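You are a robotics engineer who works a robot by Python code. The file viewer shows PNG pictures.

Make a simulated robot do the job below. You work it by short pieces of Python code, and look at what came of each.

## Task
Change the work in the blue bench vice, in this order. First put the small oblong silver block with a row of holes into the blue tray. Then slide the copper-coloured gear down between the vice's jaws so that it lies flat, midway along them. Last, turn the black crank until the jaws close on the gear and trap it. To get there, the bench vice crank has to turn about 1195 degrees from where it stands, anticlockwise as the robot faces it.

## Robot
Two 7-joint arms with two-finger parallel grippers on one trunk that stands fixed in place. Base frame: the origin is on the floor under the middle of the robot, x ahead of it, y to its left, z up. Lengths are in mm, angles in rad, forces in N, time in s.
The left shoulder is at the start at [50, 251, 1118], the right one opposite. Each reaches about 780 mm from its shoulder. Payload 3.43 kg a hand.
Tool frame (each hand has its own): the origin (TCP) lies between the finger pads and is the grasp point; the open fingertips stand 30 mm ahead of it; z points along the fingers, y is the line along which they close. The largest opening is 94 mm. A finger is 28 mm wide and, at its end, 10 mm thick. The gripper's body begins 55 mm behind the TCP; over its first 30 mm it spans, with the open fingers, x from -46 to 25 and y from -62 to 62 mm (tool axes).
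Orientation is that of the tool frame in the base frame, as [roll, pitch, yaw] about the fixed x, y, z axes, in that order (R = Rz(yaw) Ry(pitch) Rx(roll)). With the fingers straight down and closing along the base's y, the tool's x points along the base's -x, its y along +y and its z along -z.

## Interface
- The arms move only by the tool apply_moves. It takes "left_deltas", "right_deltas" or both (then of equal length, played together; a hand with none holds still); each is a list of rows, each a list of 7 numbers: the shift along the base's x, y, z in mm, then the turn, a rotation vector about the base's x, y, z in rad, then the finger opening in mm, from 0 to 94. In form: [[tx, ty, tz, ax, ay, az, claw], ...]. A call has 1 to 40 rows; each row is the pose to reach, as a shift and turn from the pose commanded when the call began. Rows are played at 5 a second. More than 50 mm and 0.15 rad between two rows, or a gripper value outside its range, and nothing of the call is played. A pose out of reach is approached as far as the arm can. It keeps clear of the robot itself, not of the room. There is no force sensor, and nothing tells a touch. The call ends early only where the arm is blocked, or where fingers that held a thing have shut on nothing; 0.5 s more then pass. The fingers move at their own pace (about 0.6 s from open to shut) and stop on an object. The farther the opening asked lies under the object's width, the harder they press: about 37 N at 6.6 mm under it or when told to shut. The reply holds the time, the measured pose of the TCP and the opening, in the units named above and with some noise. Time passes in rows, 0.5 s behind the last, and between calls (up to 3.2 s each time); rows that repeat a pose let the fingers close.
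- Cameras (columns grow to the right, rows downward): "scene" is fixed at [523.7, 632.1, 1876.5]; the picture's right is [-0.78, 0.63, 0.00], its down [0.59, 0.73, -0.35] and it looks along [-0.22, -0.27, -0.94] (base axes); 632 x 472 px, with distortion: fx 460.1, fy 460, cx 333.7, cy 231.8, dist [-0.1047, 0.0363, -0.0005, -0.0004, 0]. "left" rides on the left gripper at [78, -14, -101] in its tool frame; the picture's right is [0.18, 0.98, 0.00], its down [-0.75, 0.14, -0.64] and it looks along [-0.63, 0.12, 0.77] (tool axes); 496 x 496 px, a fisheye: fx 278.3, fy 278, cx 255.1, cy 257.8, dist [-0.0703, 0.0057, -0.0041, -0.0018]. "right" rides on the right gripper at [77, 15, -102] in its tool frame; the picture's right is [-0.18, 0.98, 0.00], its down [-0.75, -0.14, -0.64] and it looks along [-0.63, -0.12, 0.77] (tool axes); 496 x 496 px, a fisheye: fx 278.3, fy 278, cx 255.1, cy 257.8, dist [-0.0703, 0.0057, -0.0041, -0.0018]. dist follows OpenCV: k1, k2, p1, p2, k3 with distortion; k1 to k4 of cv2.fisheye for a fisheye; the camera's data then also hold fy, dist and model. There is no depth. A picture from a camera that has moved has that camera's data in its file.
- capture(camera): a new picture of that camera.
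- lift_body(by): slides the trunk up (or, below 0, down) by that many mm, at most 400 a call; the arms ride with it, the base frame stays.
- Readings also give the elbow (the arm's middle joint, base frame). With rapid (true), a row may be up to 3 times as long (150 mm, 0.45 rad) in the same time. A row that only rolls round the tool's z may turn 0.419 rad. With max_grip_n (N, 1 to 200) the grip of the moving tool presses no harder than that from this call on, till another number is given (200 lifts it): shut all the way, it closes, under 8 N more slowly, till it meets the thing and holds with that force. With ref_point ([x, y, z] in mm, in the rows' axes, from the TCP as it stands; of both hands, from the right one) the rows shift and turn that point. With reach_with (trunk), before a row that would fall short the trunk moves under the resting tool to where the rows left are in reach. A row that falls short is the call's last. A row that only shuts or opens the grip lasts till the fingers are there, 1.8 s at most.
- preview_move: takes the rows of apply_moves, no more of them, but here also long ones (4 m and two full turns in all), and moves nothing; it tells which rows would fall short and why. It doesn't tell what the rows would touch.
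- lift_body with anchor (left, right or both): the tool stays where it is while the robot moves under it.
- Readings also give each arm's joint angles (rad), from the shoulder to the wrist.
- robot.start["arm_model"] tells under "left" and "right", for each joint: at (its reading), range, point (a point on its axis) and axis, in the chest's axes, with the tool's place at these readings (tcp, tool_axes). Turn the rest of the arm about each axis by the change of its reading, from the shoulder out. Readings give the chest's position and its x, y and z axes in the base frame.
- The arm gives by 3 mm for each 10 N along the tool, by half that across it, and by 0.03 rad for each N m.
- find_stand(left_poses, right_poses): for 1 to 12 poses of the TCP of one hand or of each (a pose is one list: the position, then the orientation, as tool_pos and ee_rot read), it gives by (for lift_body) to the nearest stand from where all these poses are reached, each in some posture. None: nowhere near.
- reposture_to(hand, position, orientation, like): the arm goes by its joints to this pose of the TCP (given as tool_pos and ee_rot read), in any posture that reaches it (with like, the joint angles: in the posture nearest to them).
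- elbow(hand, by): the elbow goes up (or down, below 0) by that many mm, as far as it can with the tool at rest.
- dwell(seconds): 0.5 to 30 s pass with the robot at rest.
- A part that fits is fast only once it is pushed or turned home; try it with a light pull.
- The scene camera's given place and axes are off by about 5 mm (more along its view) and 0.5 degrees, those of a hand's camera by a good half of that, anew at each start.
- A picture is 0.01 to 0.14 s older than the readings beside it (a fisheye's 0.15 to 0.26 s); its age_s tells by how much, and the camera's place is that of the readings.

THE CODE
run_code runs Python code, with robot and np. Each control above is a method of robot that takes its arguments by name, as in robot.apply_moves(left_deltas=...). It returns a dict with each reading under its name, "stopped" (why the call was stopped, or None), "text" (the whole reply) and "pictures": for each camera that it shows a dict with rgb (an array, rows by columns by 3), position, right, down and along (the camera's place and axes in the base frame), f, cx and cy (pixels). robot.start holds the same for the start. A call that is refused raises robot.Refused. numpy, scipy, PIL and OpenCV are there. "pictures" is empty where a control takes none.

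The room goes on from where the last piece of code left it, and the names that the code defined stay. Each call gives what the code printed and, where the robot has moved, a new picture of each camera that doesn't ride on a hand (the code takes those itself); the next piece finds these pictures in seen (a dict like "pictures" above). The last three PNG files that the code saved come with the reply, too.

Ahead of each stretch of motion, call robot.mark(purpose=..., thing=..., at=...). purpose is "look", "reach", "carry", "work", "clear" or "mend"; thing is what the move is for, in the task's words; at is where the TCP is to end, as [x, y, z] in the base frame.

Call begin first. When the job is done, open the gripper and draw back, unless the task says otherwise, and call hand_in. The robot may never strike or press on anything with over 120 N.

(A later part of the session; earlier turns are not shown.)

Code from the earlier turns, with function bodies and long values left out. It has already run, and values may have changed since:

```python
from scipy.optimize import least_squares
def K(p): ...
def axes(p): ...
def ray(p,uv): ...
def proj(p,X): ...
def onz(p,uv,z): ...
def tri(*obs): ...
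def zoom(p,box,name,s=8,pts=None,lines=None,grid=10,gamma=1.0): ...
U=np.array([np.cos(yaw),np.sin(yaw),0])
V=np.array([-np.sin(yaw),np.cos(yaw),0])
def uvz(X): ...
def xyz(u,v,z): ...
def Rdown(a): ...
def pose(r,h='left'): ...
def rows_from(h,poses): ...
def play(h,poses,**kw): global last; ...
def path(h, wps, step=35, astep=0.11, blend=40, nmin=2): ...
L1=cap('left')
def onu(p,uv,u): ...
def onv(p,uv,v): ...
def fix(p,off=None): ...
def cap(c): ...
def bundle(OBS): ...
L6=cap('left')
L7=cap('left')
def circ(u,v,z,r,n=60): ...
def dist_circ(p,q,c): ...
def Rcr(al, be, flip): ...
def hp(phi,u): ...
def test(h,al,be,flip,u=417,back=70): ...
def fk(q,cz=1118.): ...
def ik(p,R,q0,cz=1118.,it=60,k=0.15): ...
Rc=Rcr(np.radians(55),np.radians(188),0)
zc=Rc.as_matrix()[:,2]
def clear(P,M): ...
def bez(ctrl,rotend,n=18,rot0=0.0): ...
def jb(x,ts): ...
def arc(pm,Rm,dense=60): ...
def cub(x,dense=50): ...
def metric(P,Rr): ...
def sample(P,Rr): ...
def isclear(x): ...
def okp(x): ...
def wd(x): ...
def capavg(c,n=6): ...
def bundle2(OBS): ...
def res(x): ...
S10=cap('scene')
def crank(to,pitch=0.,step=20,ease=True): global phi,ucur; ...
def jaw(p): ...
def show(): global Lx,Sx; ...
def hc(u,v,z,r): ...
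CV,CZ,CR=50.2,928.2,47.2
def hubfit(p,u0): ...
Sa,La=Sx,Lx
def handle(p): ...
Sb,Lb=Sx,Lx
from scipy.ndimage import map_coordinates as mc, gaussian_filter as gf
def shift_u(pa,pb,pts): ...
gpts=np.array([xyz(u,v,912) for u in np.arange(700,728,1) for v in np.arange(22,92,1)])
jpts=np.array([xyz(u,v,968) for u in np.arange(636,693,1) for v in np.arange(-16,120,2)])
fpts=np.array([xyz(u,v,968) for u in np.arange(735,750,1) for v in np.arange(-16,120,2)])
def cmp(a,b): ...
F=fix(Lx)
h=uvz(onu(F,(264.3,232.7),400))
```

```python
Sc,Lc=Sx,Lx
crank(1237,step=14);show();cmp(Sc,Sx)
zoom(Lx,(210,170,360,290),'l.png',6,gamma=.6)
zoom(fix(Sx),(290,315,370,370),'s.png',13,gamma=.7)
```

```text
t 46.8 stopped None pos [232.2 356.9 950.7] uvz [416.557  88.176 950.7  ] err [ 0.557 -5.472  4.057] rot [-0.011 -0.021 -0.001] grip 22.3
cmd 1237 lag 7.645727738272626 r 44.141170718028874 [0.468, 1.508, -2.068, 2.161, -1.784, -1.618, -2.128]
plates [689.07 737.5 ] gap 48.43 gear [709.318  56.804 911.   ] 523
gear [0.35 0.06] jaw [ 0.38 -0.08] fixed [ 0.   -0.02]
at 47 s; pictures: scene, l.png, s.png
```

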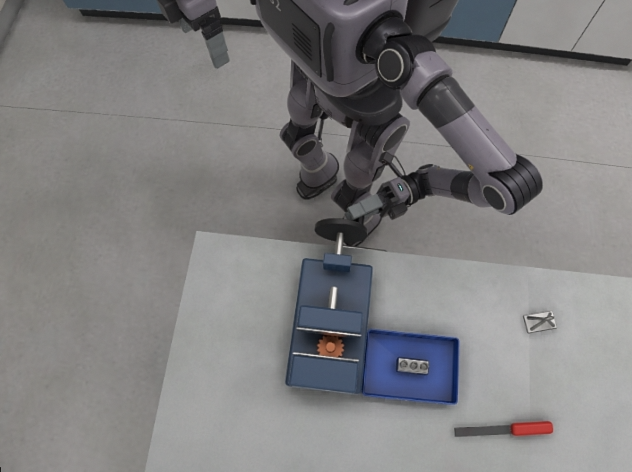

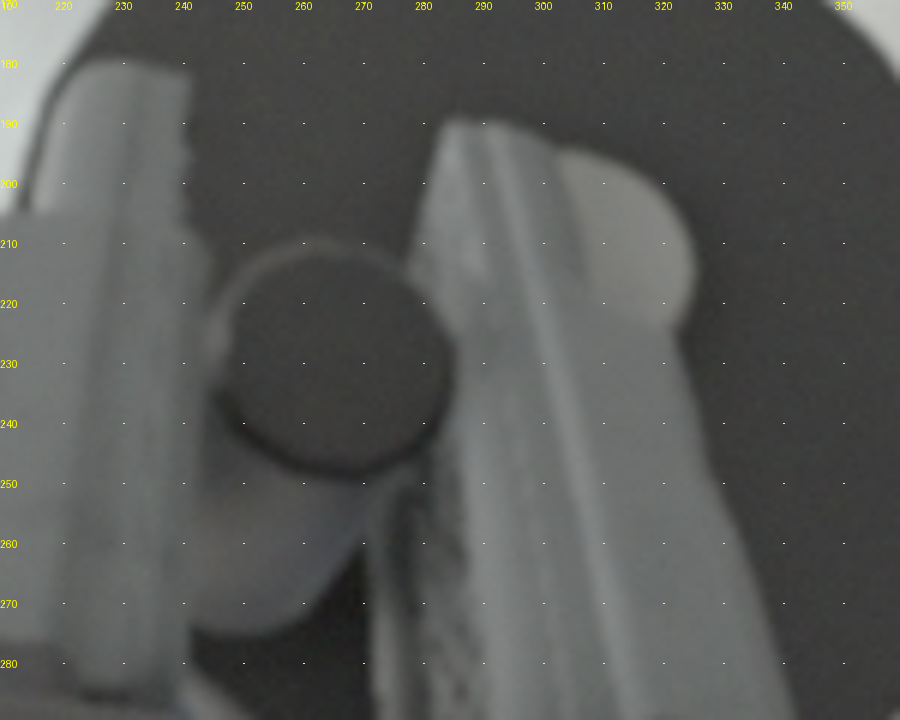

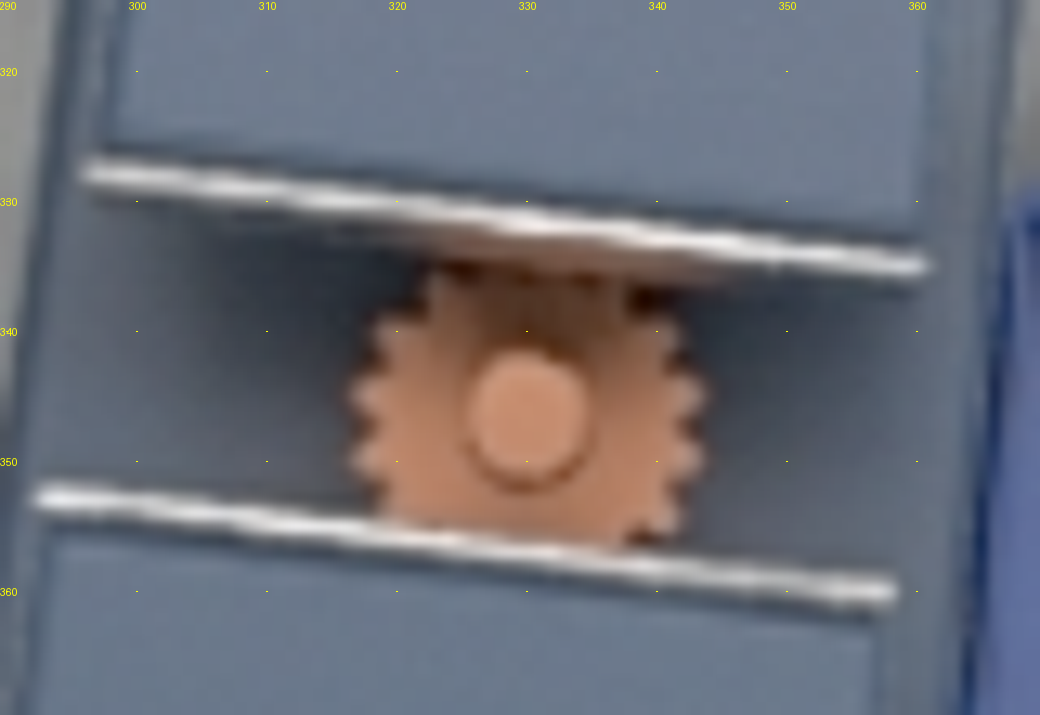

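```python
F=fix(Lx);h=uvz(onu(F,(264.5,229),400));print(h,1080+np.degrees(np.arctan2(h[2]-CZ,CV-h[1])))
Sd,Ld=Sx,Lx
crank(1248,step=14);show();cmp(Sd,Sx);cmp(Sa,Sx)
zoom(Lx,(210,170,360,290),'l.png',6,gamma=.6)
zoom(fix(Sx),(290,315,370,370),'s.png',13,gamma=.7)
```

```text
[400.     89.297 950.411] 1230.3992674902265
t 47.4 stopped None pos [228.9 361.  943.6] uvz [417.122  93.409 943.6  ] err [ 1.122 -2.96   5.587] rot [-0.013 -0.022 -0.001] grip 22.2
cmd 1248 lag 7.616516367754457 r 45.871133605000566 [0.457, 1.489, -2.072, 2.129, -1.784, -1.639, -2.114]
plates [689.36 737.5 ] gap 48.14 gear [709.563  56.722 911.   ] 519
gear [ 0.19 -0.02] jaw [ 0.24 -0.12] fixed [-0.    0.01]
gear [1.03 0.01] jaw [1.19 0.14] fixed [0.01 0.04]
at 47 s; pictures: scene, l.png, s.png
```

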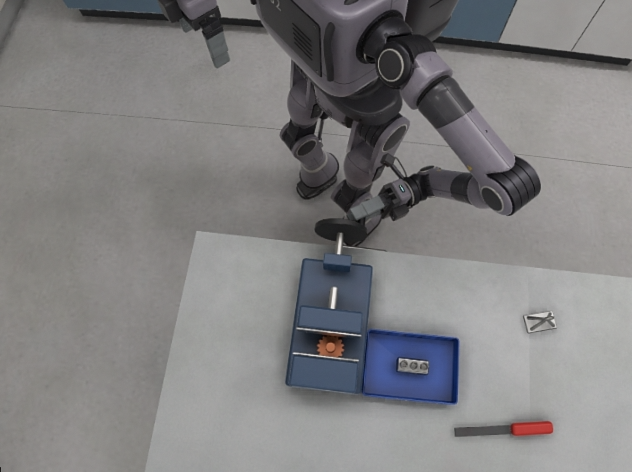

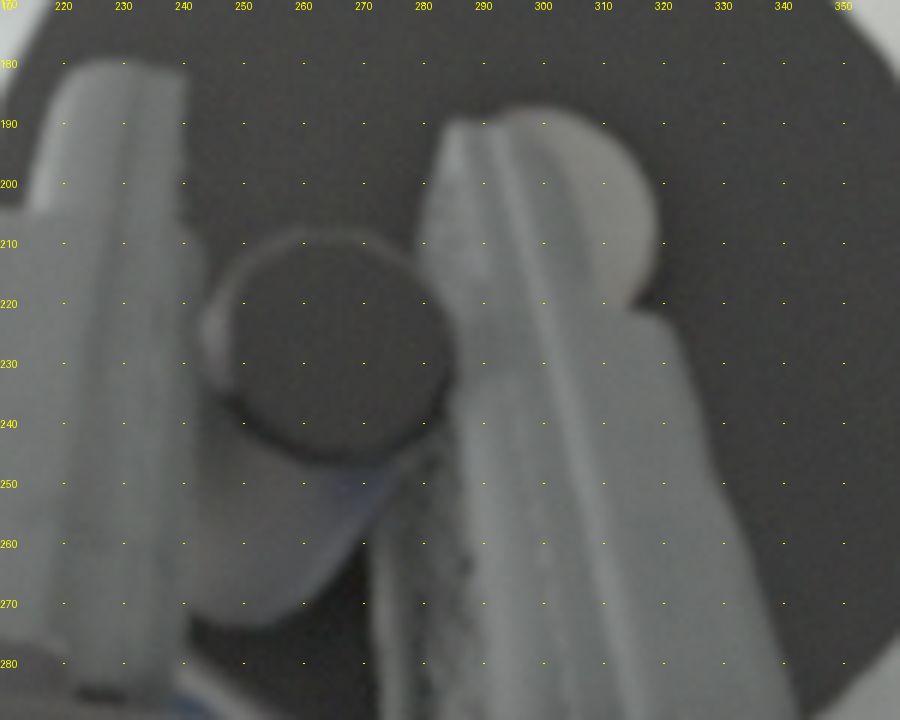

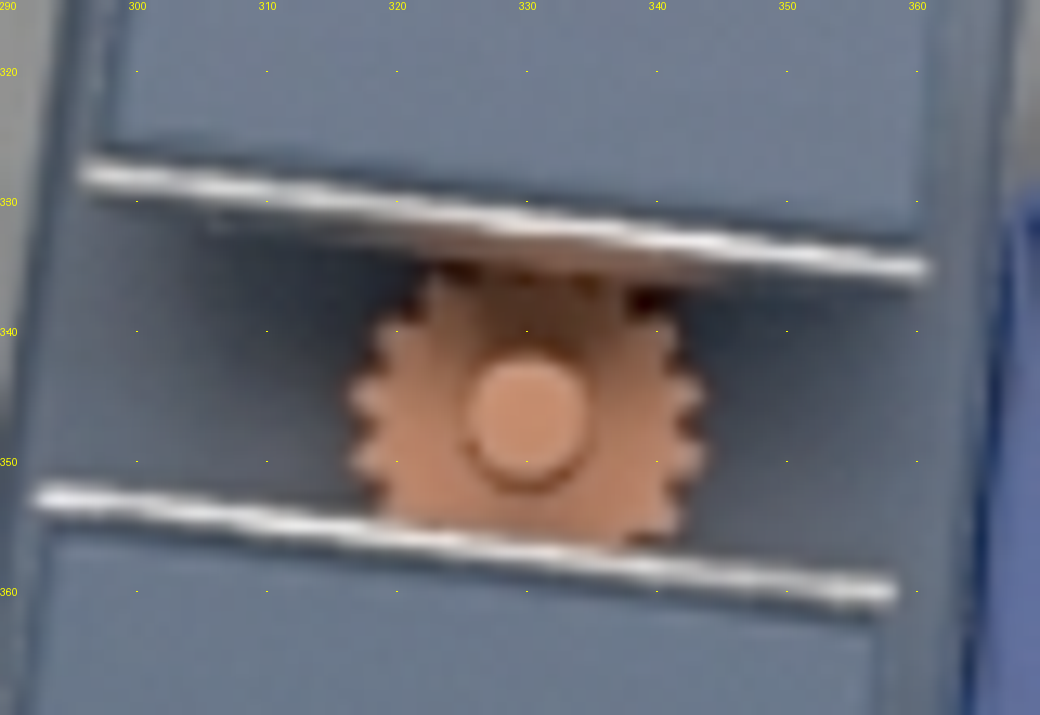

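```python
def redmap(p): 
    a=p['rgb'].astype(float);return gf((a[...,0]-a[...,2])/(a.sum(2)/3+5),.5)
def gearshift(pa,pb,u0,d0):
    F=fix(pa);pts=np.array([xyz(u0+du,56.8+dv,910) for du in np.arange(-13,13.1,.5) for dv in np.r_[np.arange(-33,-19,.5),np.arange(19,33,.5)]])
    a=mc(redmap(pa),proj(F,pts).T[::-1],order=3);Bm=redmap(pb)[280:400,270:400]
    def res(d):
        b=mc(Bm,proj(F,pts+d[0]*U+d[1]*V).T[::-1]-np.array([[280],[270]]),order=3);X=np.c_[b,np.ones(len(b))];return a-X@np.linalg.lstsq(X,a,rcond=None)[0]
    return least_squares(res,[d0,.1],diff_step=1e-3).x.round(2)
for n_,p in (('a',Sa),('b',Sb),('c',Sc),('d',Sd),('x',Sx)): print(n_,gearshift(S10,p,700.7,11));jaw(p)
# start centre of the gear: best point symmetry
F=fix(S10);Rm=redmap(S10);off=np.array([r_*(np.cos(a)*U+np.sin(a)*V) for r_ in np.arange(22,32,1) for a in np.radians(np.arange(35,146,2))])
s=least_squares(lambda c:mc(Rm,proj(F,xyz(c[0],c[1],910)+off).T[::-1],order=3)-mc(Rm,proj(F,xyz(c[0],c[1],910)-off).T[::-1],order=3),[700.7,57],diff_step=1e-4);print(s.x)
F6=fix(L6);print('fixed face foot',[uvz(onz(F6,q,900)) for q in [(180,192.5),(200,194.5)]],[uvz(onz(fix(L1),q,900)) for q in [(180,203),(269,226)]],[uvz(onz(fix(L7),q,900)) for q in [(156,242),(190,244)]])
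```

```text
a [11.15 -0.57]
plates [688.23 737.5 ] gap 49.27 gear [709.02   56.519 911.   ] 525
b [11.27 -0.61]
plates [688.41 737.5 ] gap 49.09 gear [709.167  56.766 911.   ] 527
c [11.56 -0.6 ]
plates [688.7 737.5] gap 48.8 gear [709.425  56.773 911.   ] 520
d [11.52 -0.76]
plates [689.07 737.5 ] gap 48.43 gear [709.318  56.804 911.   ] 523
x [11.92 -0.72]
plates [689.36 737.5 ] gap 48.14 gear [709.563  56.722 911.   ] 519
[700.892  56.919]
fixed face foot [array([744.233, -11.685, 900.   ]), array([743.775,   7.372, 900.   ])] [array([743.052,  25.201, 900.   ]), array([742.691, 110.254, 900.   ])] [array([744.696, -10.218, 900.   ]), array([742.367,  13.83 , 900.   ])]
at 47 s; pictures: none, as the robot has not moved
```

```python
Se,Le=Sx,Lx
crank(1258,step=14);show();cmp(Se,Sx);cmp(Sa,Sx);print(gearshift(S10,Sx,700.7,11))
zoom(Lx,(210,170,360,290),'l.png',6,gamma=.6)
zoom(fix(Sx),(290,315,370,370),'s.png',13,gamma=.7)
```

```text
t 48.1 stopped None pos [226.7 361.3 939.6] uvz [415.779  95.177 939.6  ] err [-0.221 -2.195  9.753] rot [-0.017 -0.029 -0.003] grip 22.2
cmd 1258 lag 12.222957787465702 r 46.3988372282107 [0.452, 1.475, -2.072, 2.107, -1.784, -1.653, -2.103]
plates [689.54 737.49] gap 47.95 gear [709.794  56.823 911.   ] 511
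gear [ 0.13 -0.06] jaw [ 0.17 -0.09] fixed [-0.01  0.03]
gear [ 1.15 -0.06] jaw [1.36 0.14] fixed [-0.    0.08]
[12.03 -0.67]
at 48 s; pictures: scene, l.png, s.png
```

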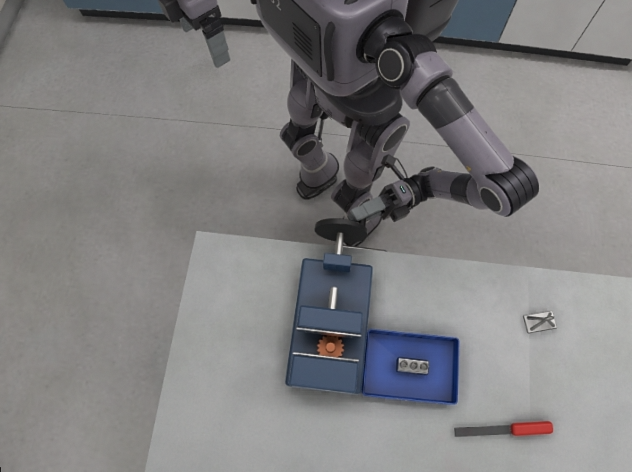

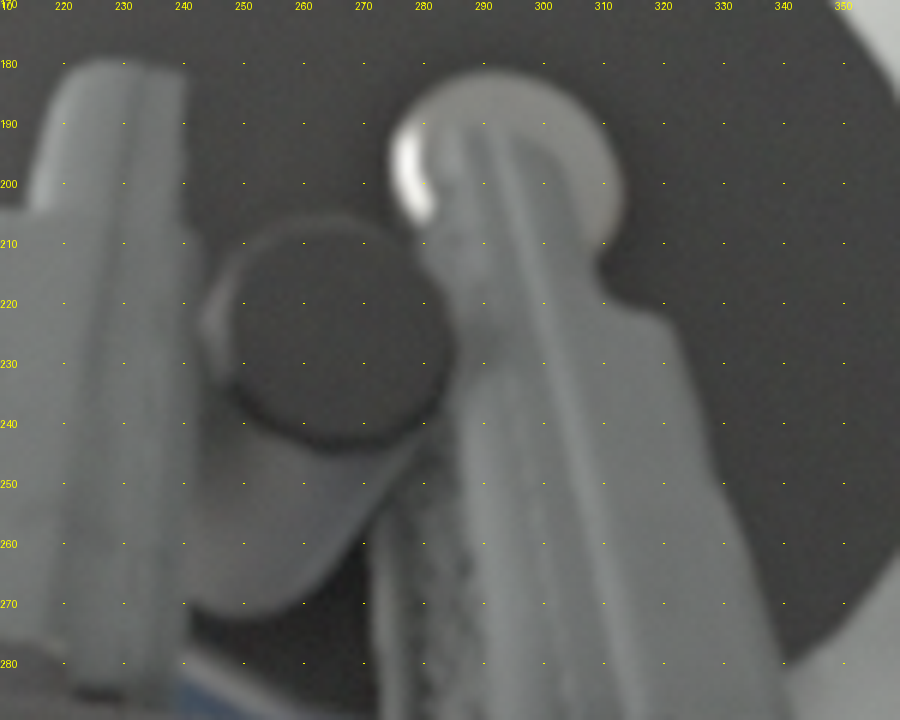

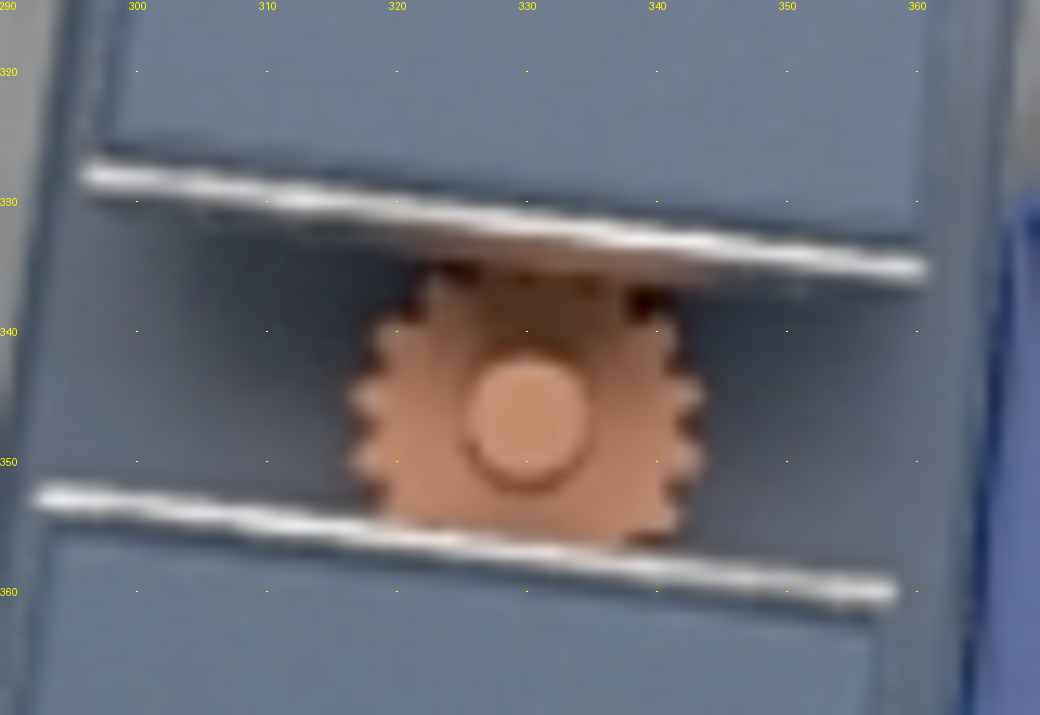

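```python
Sf=Sx
rel=xyz(416,95.8,937.5);out=rel-90*zc
robot.mark(purpose='clear',thing='black crank',at=out.tolist())
play('left',[(rel,Rc,0),(rel,Rc,50)])
show();cmp(Sf,Sx)
```

```text
t 49.1 stopped None pos [227.7 363.6 937.4] uvz [418.112  96.096 937.4  ] err [ 2.112  0.296 -0.1  ] rot [ 0.003 -0.003 -0.002] grip 50.1
plates [689.54 737.5 ] gap 47.96 gear [709.803  56.834 911.   ] 513
gear [ 0.01 -0.  ] jaw [ 0.   -0.01] fixed [ 0.   -0.02]
at 49 s; pictures: scene, l.png, s.png
```

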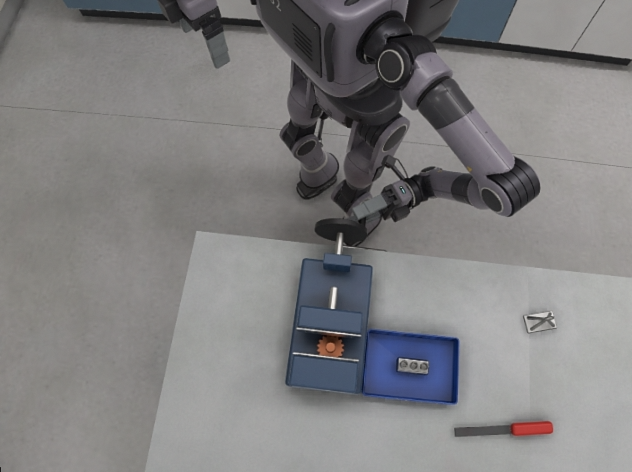

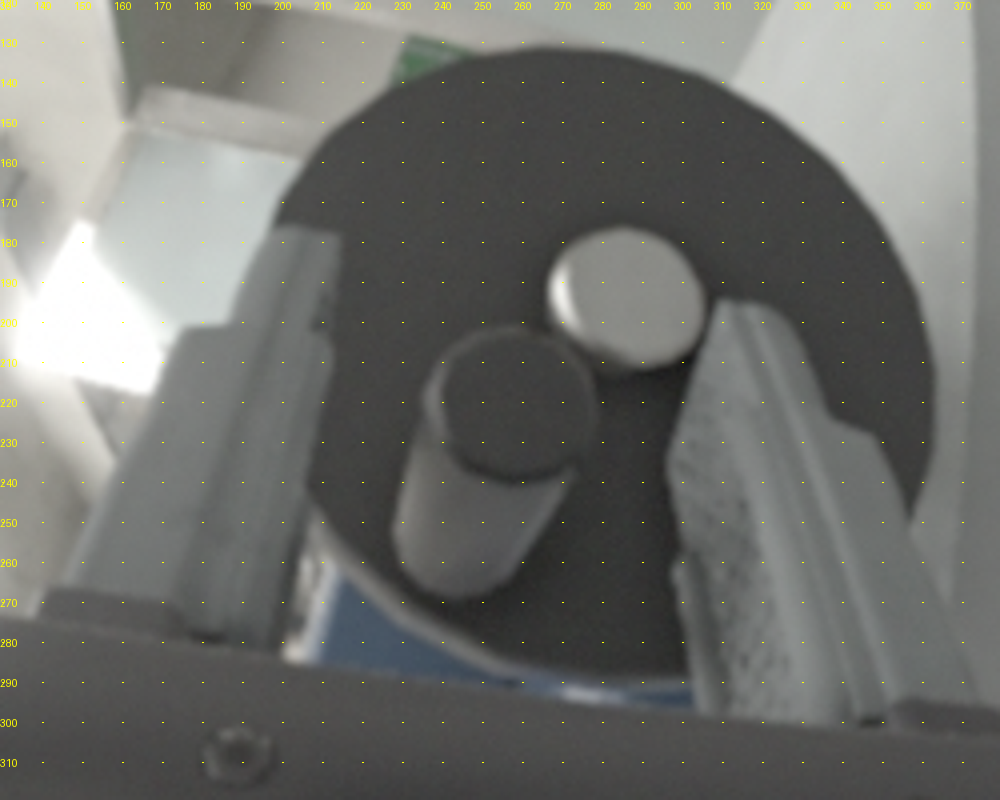

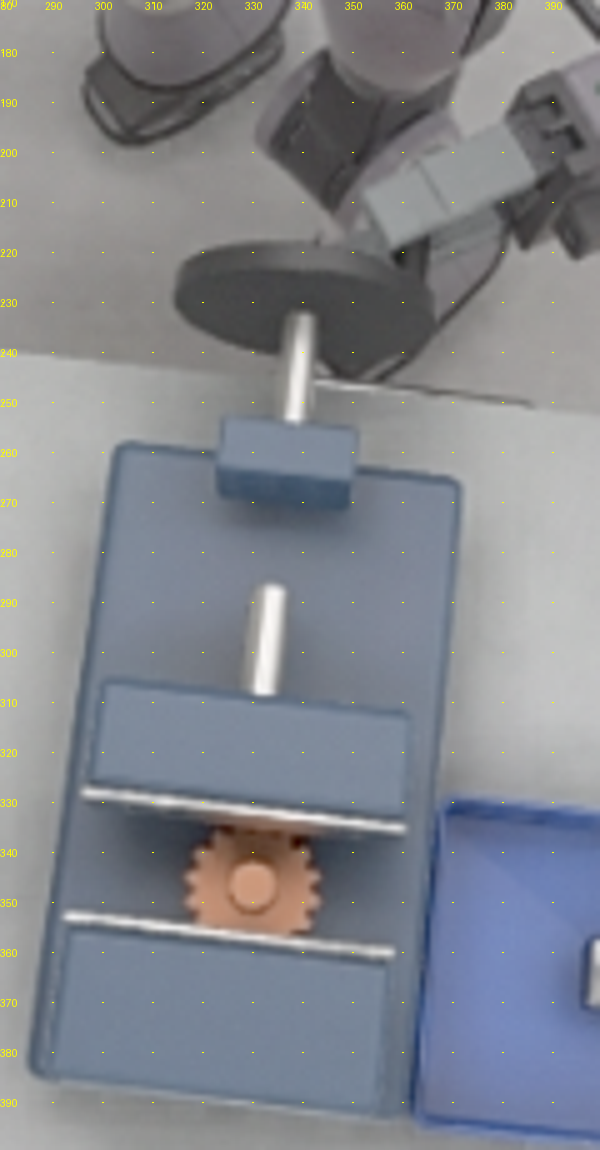

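```python
out=rel-120*zc+25*V
robot.mark(purpose='clear',thing='black crank',at=out.tolist())
ps=path('left',[(out,Rc,80)],step=35)
tx=robot.preview_move(left_deltas=rows_from('left',ps))['text'];print(tx)
if 'every' in tx: play('left',ps)
show();cmp(Sf,Sx)
zoom(Sx,(270,190,570,450),'s.png',4,grid=0,gamma=.8)
```

```text
every row is in reach
t 50.9 stopped None pos [ 91.2 400.2 921.8] uvz [347.472 218.496 921.8  ] err [ 0.301  0.354 -2.02 ] rot [ 0.002  0.    -0.001] grip 78.3
plates [689.54 737.5 ] gap 47.96 gear [709.756  56.901 911.   ] 513
gear [0.01 0.01] jaw [-0.   -0.04] fixed [ 0.01 -0.03]
at 51 s; pictures: scene, l.png, s.png
```

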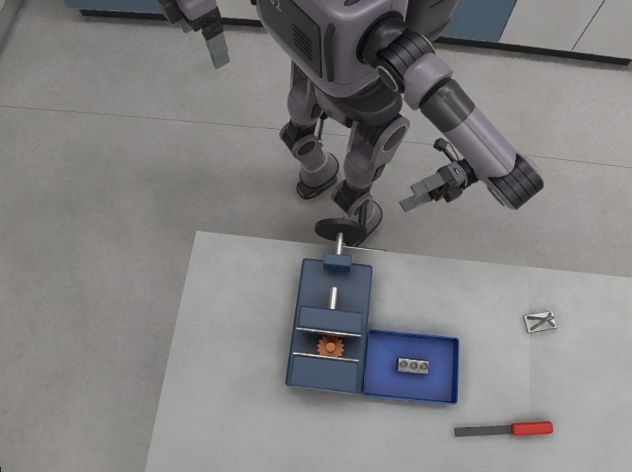

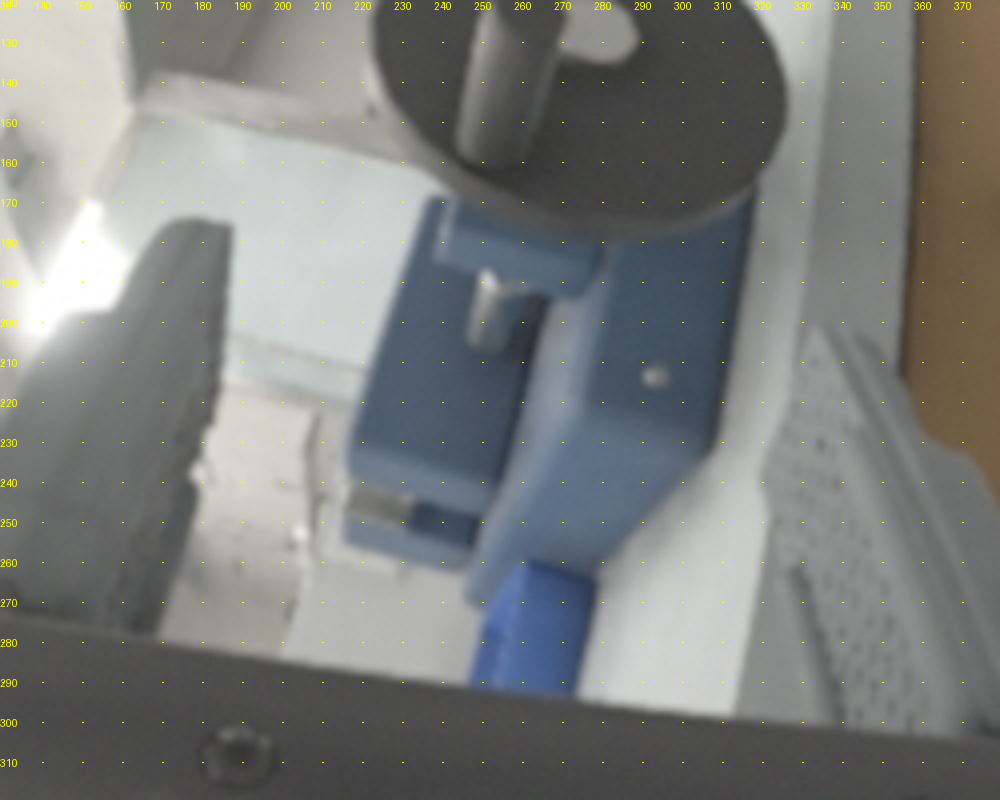

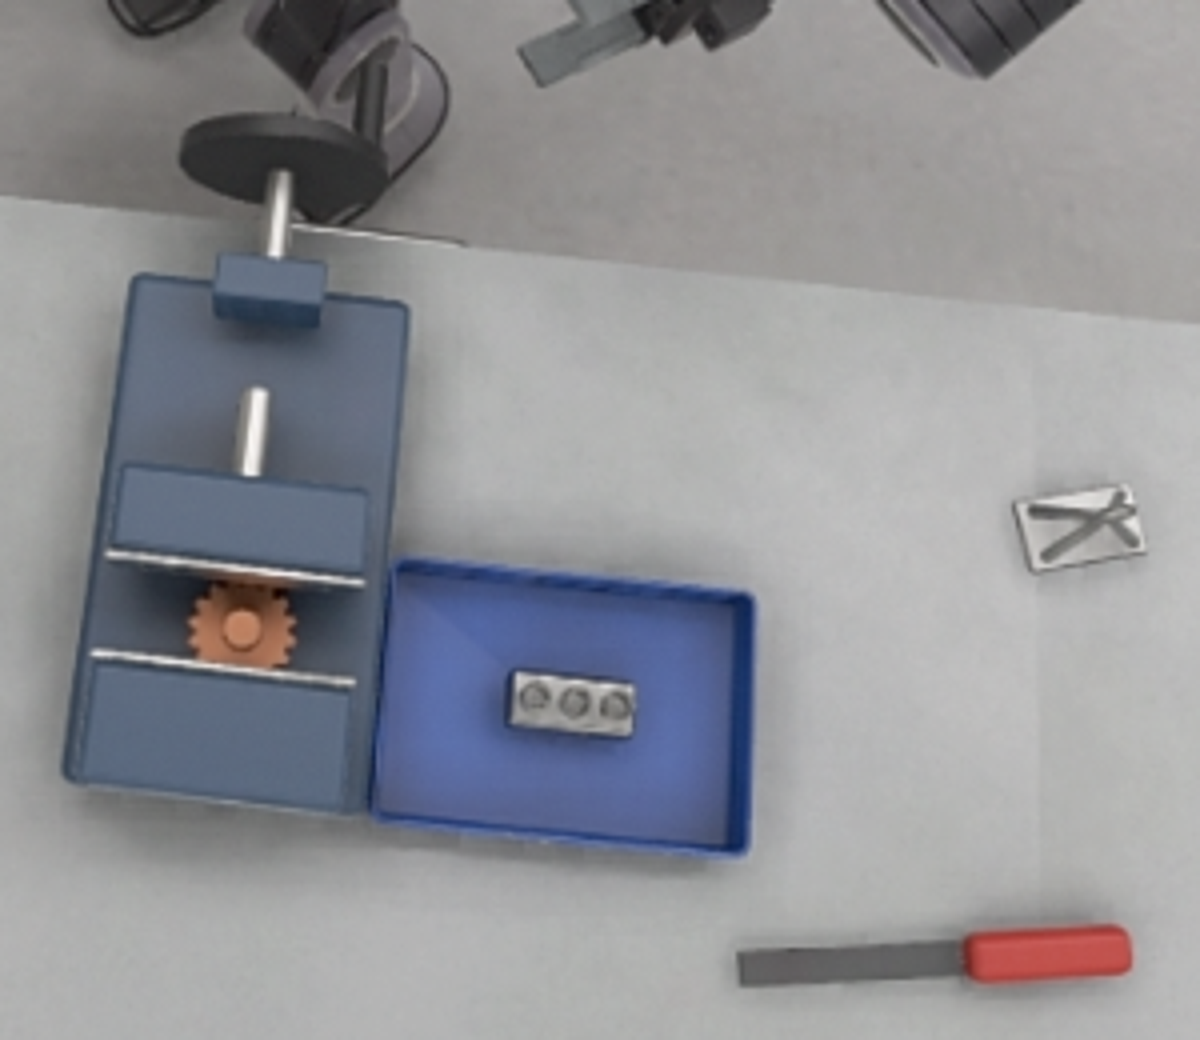

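Request:
hand_in()

```text
Handed in.
```

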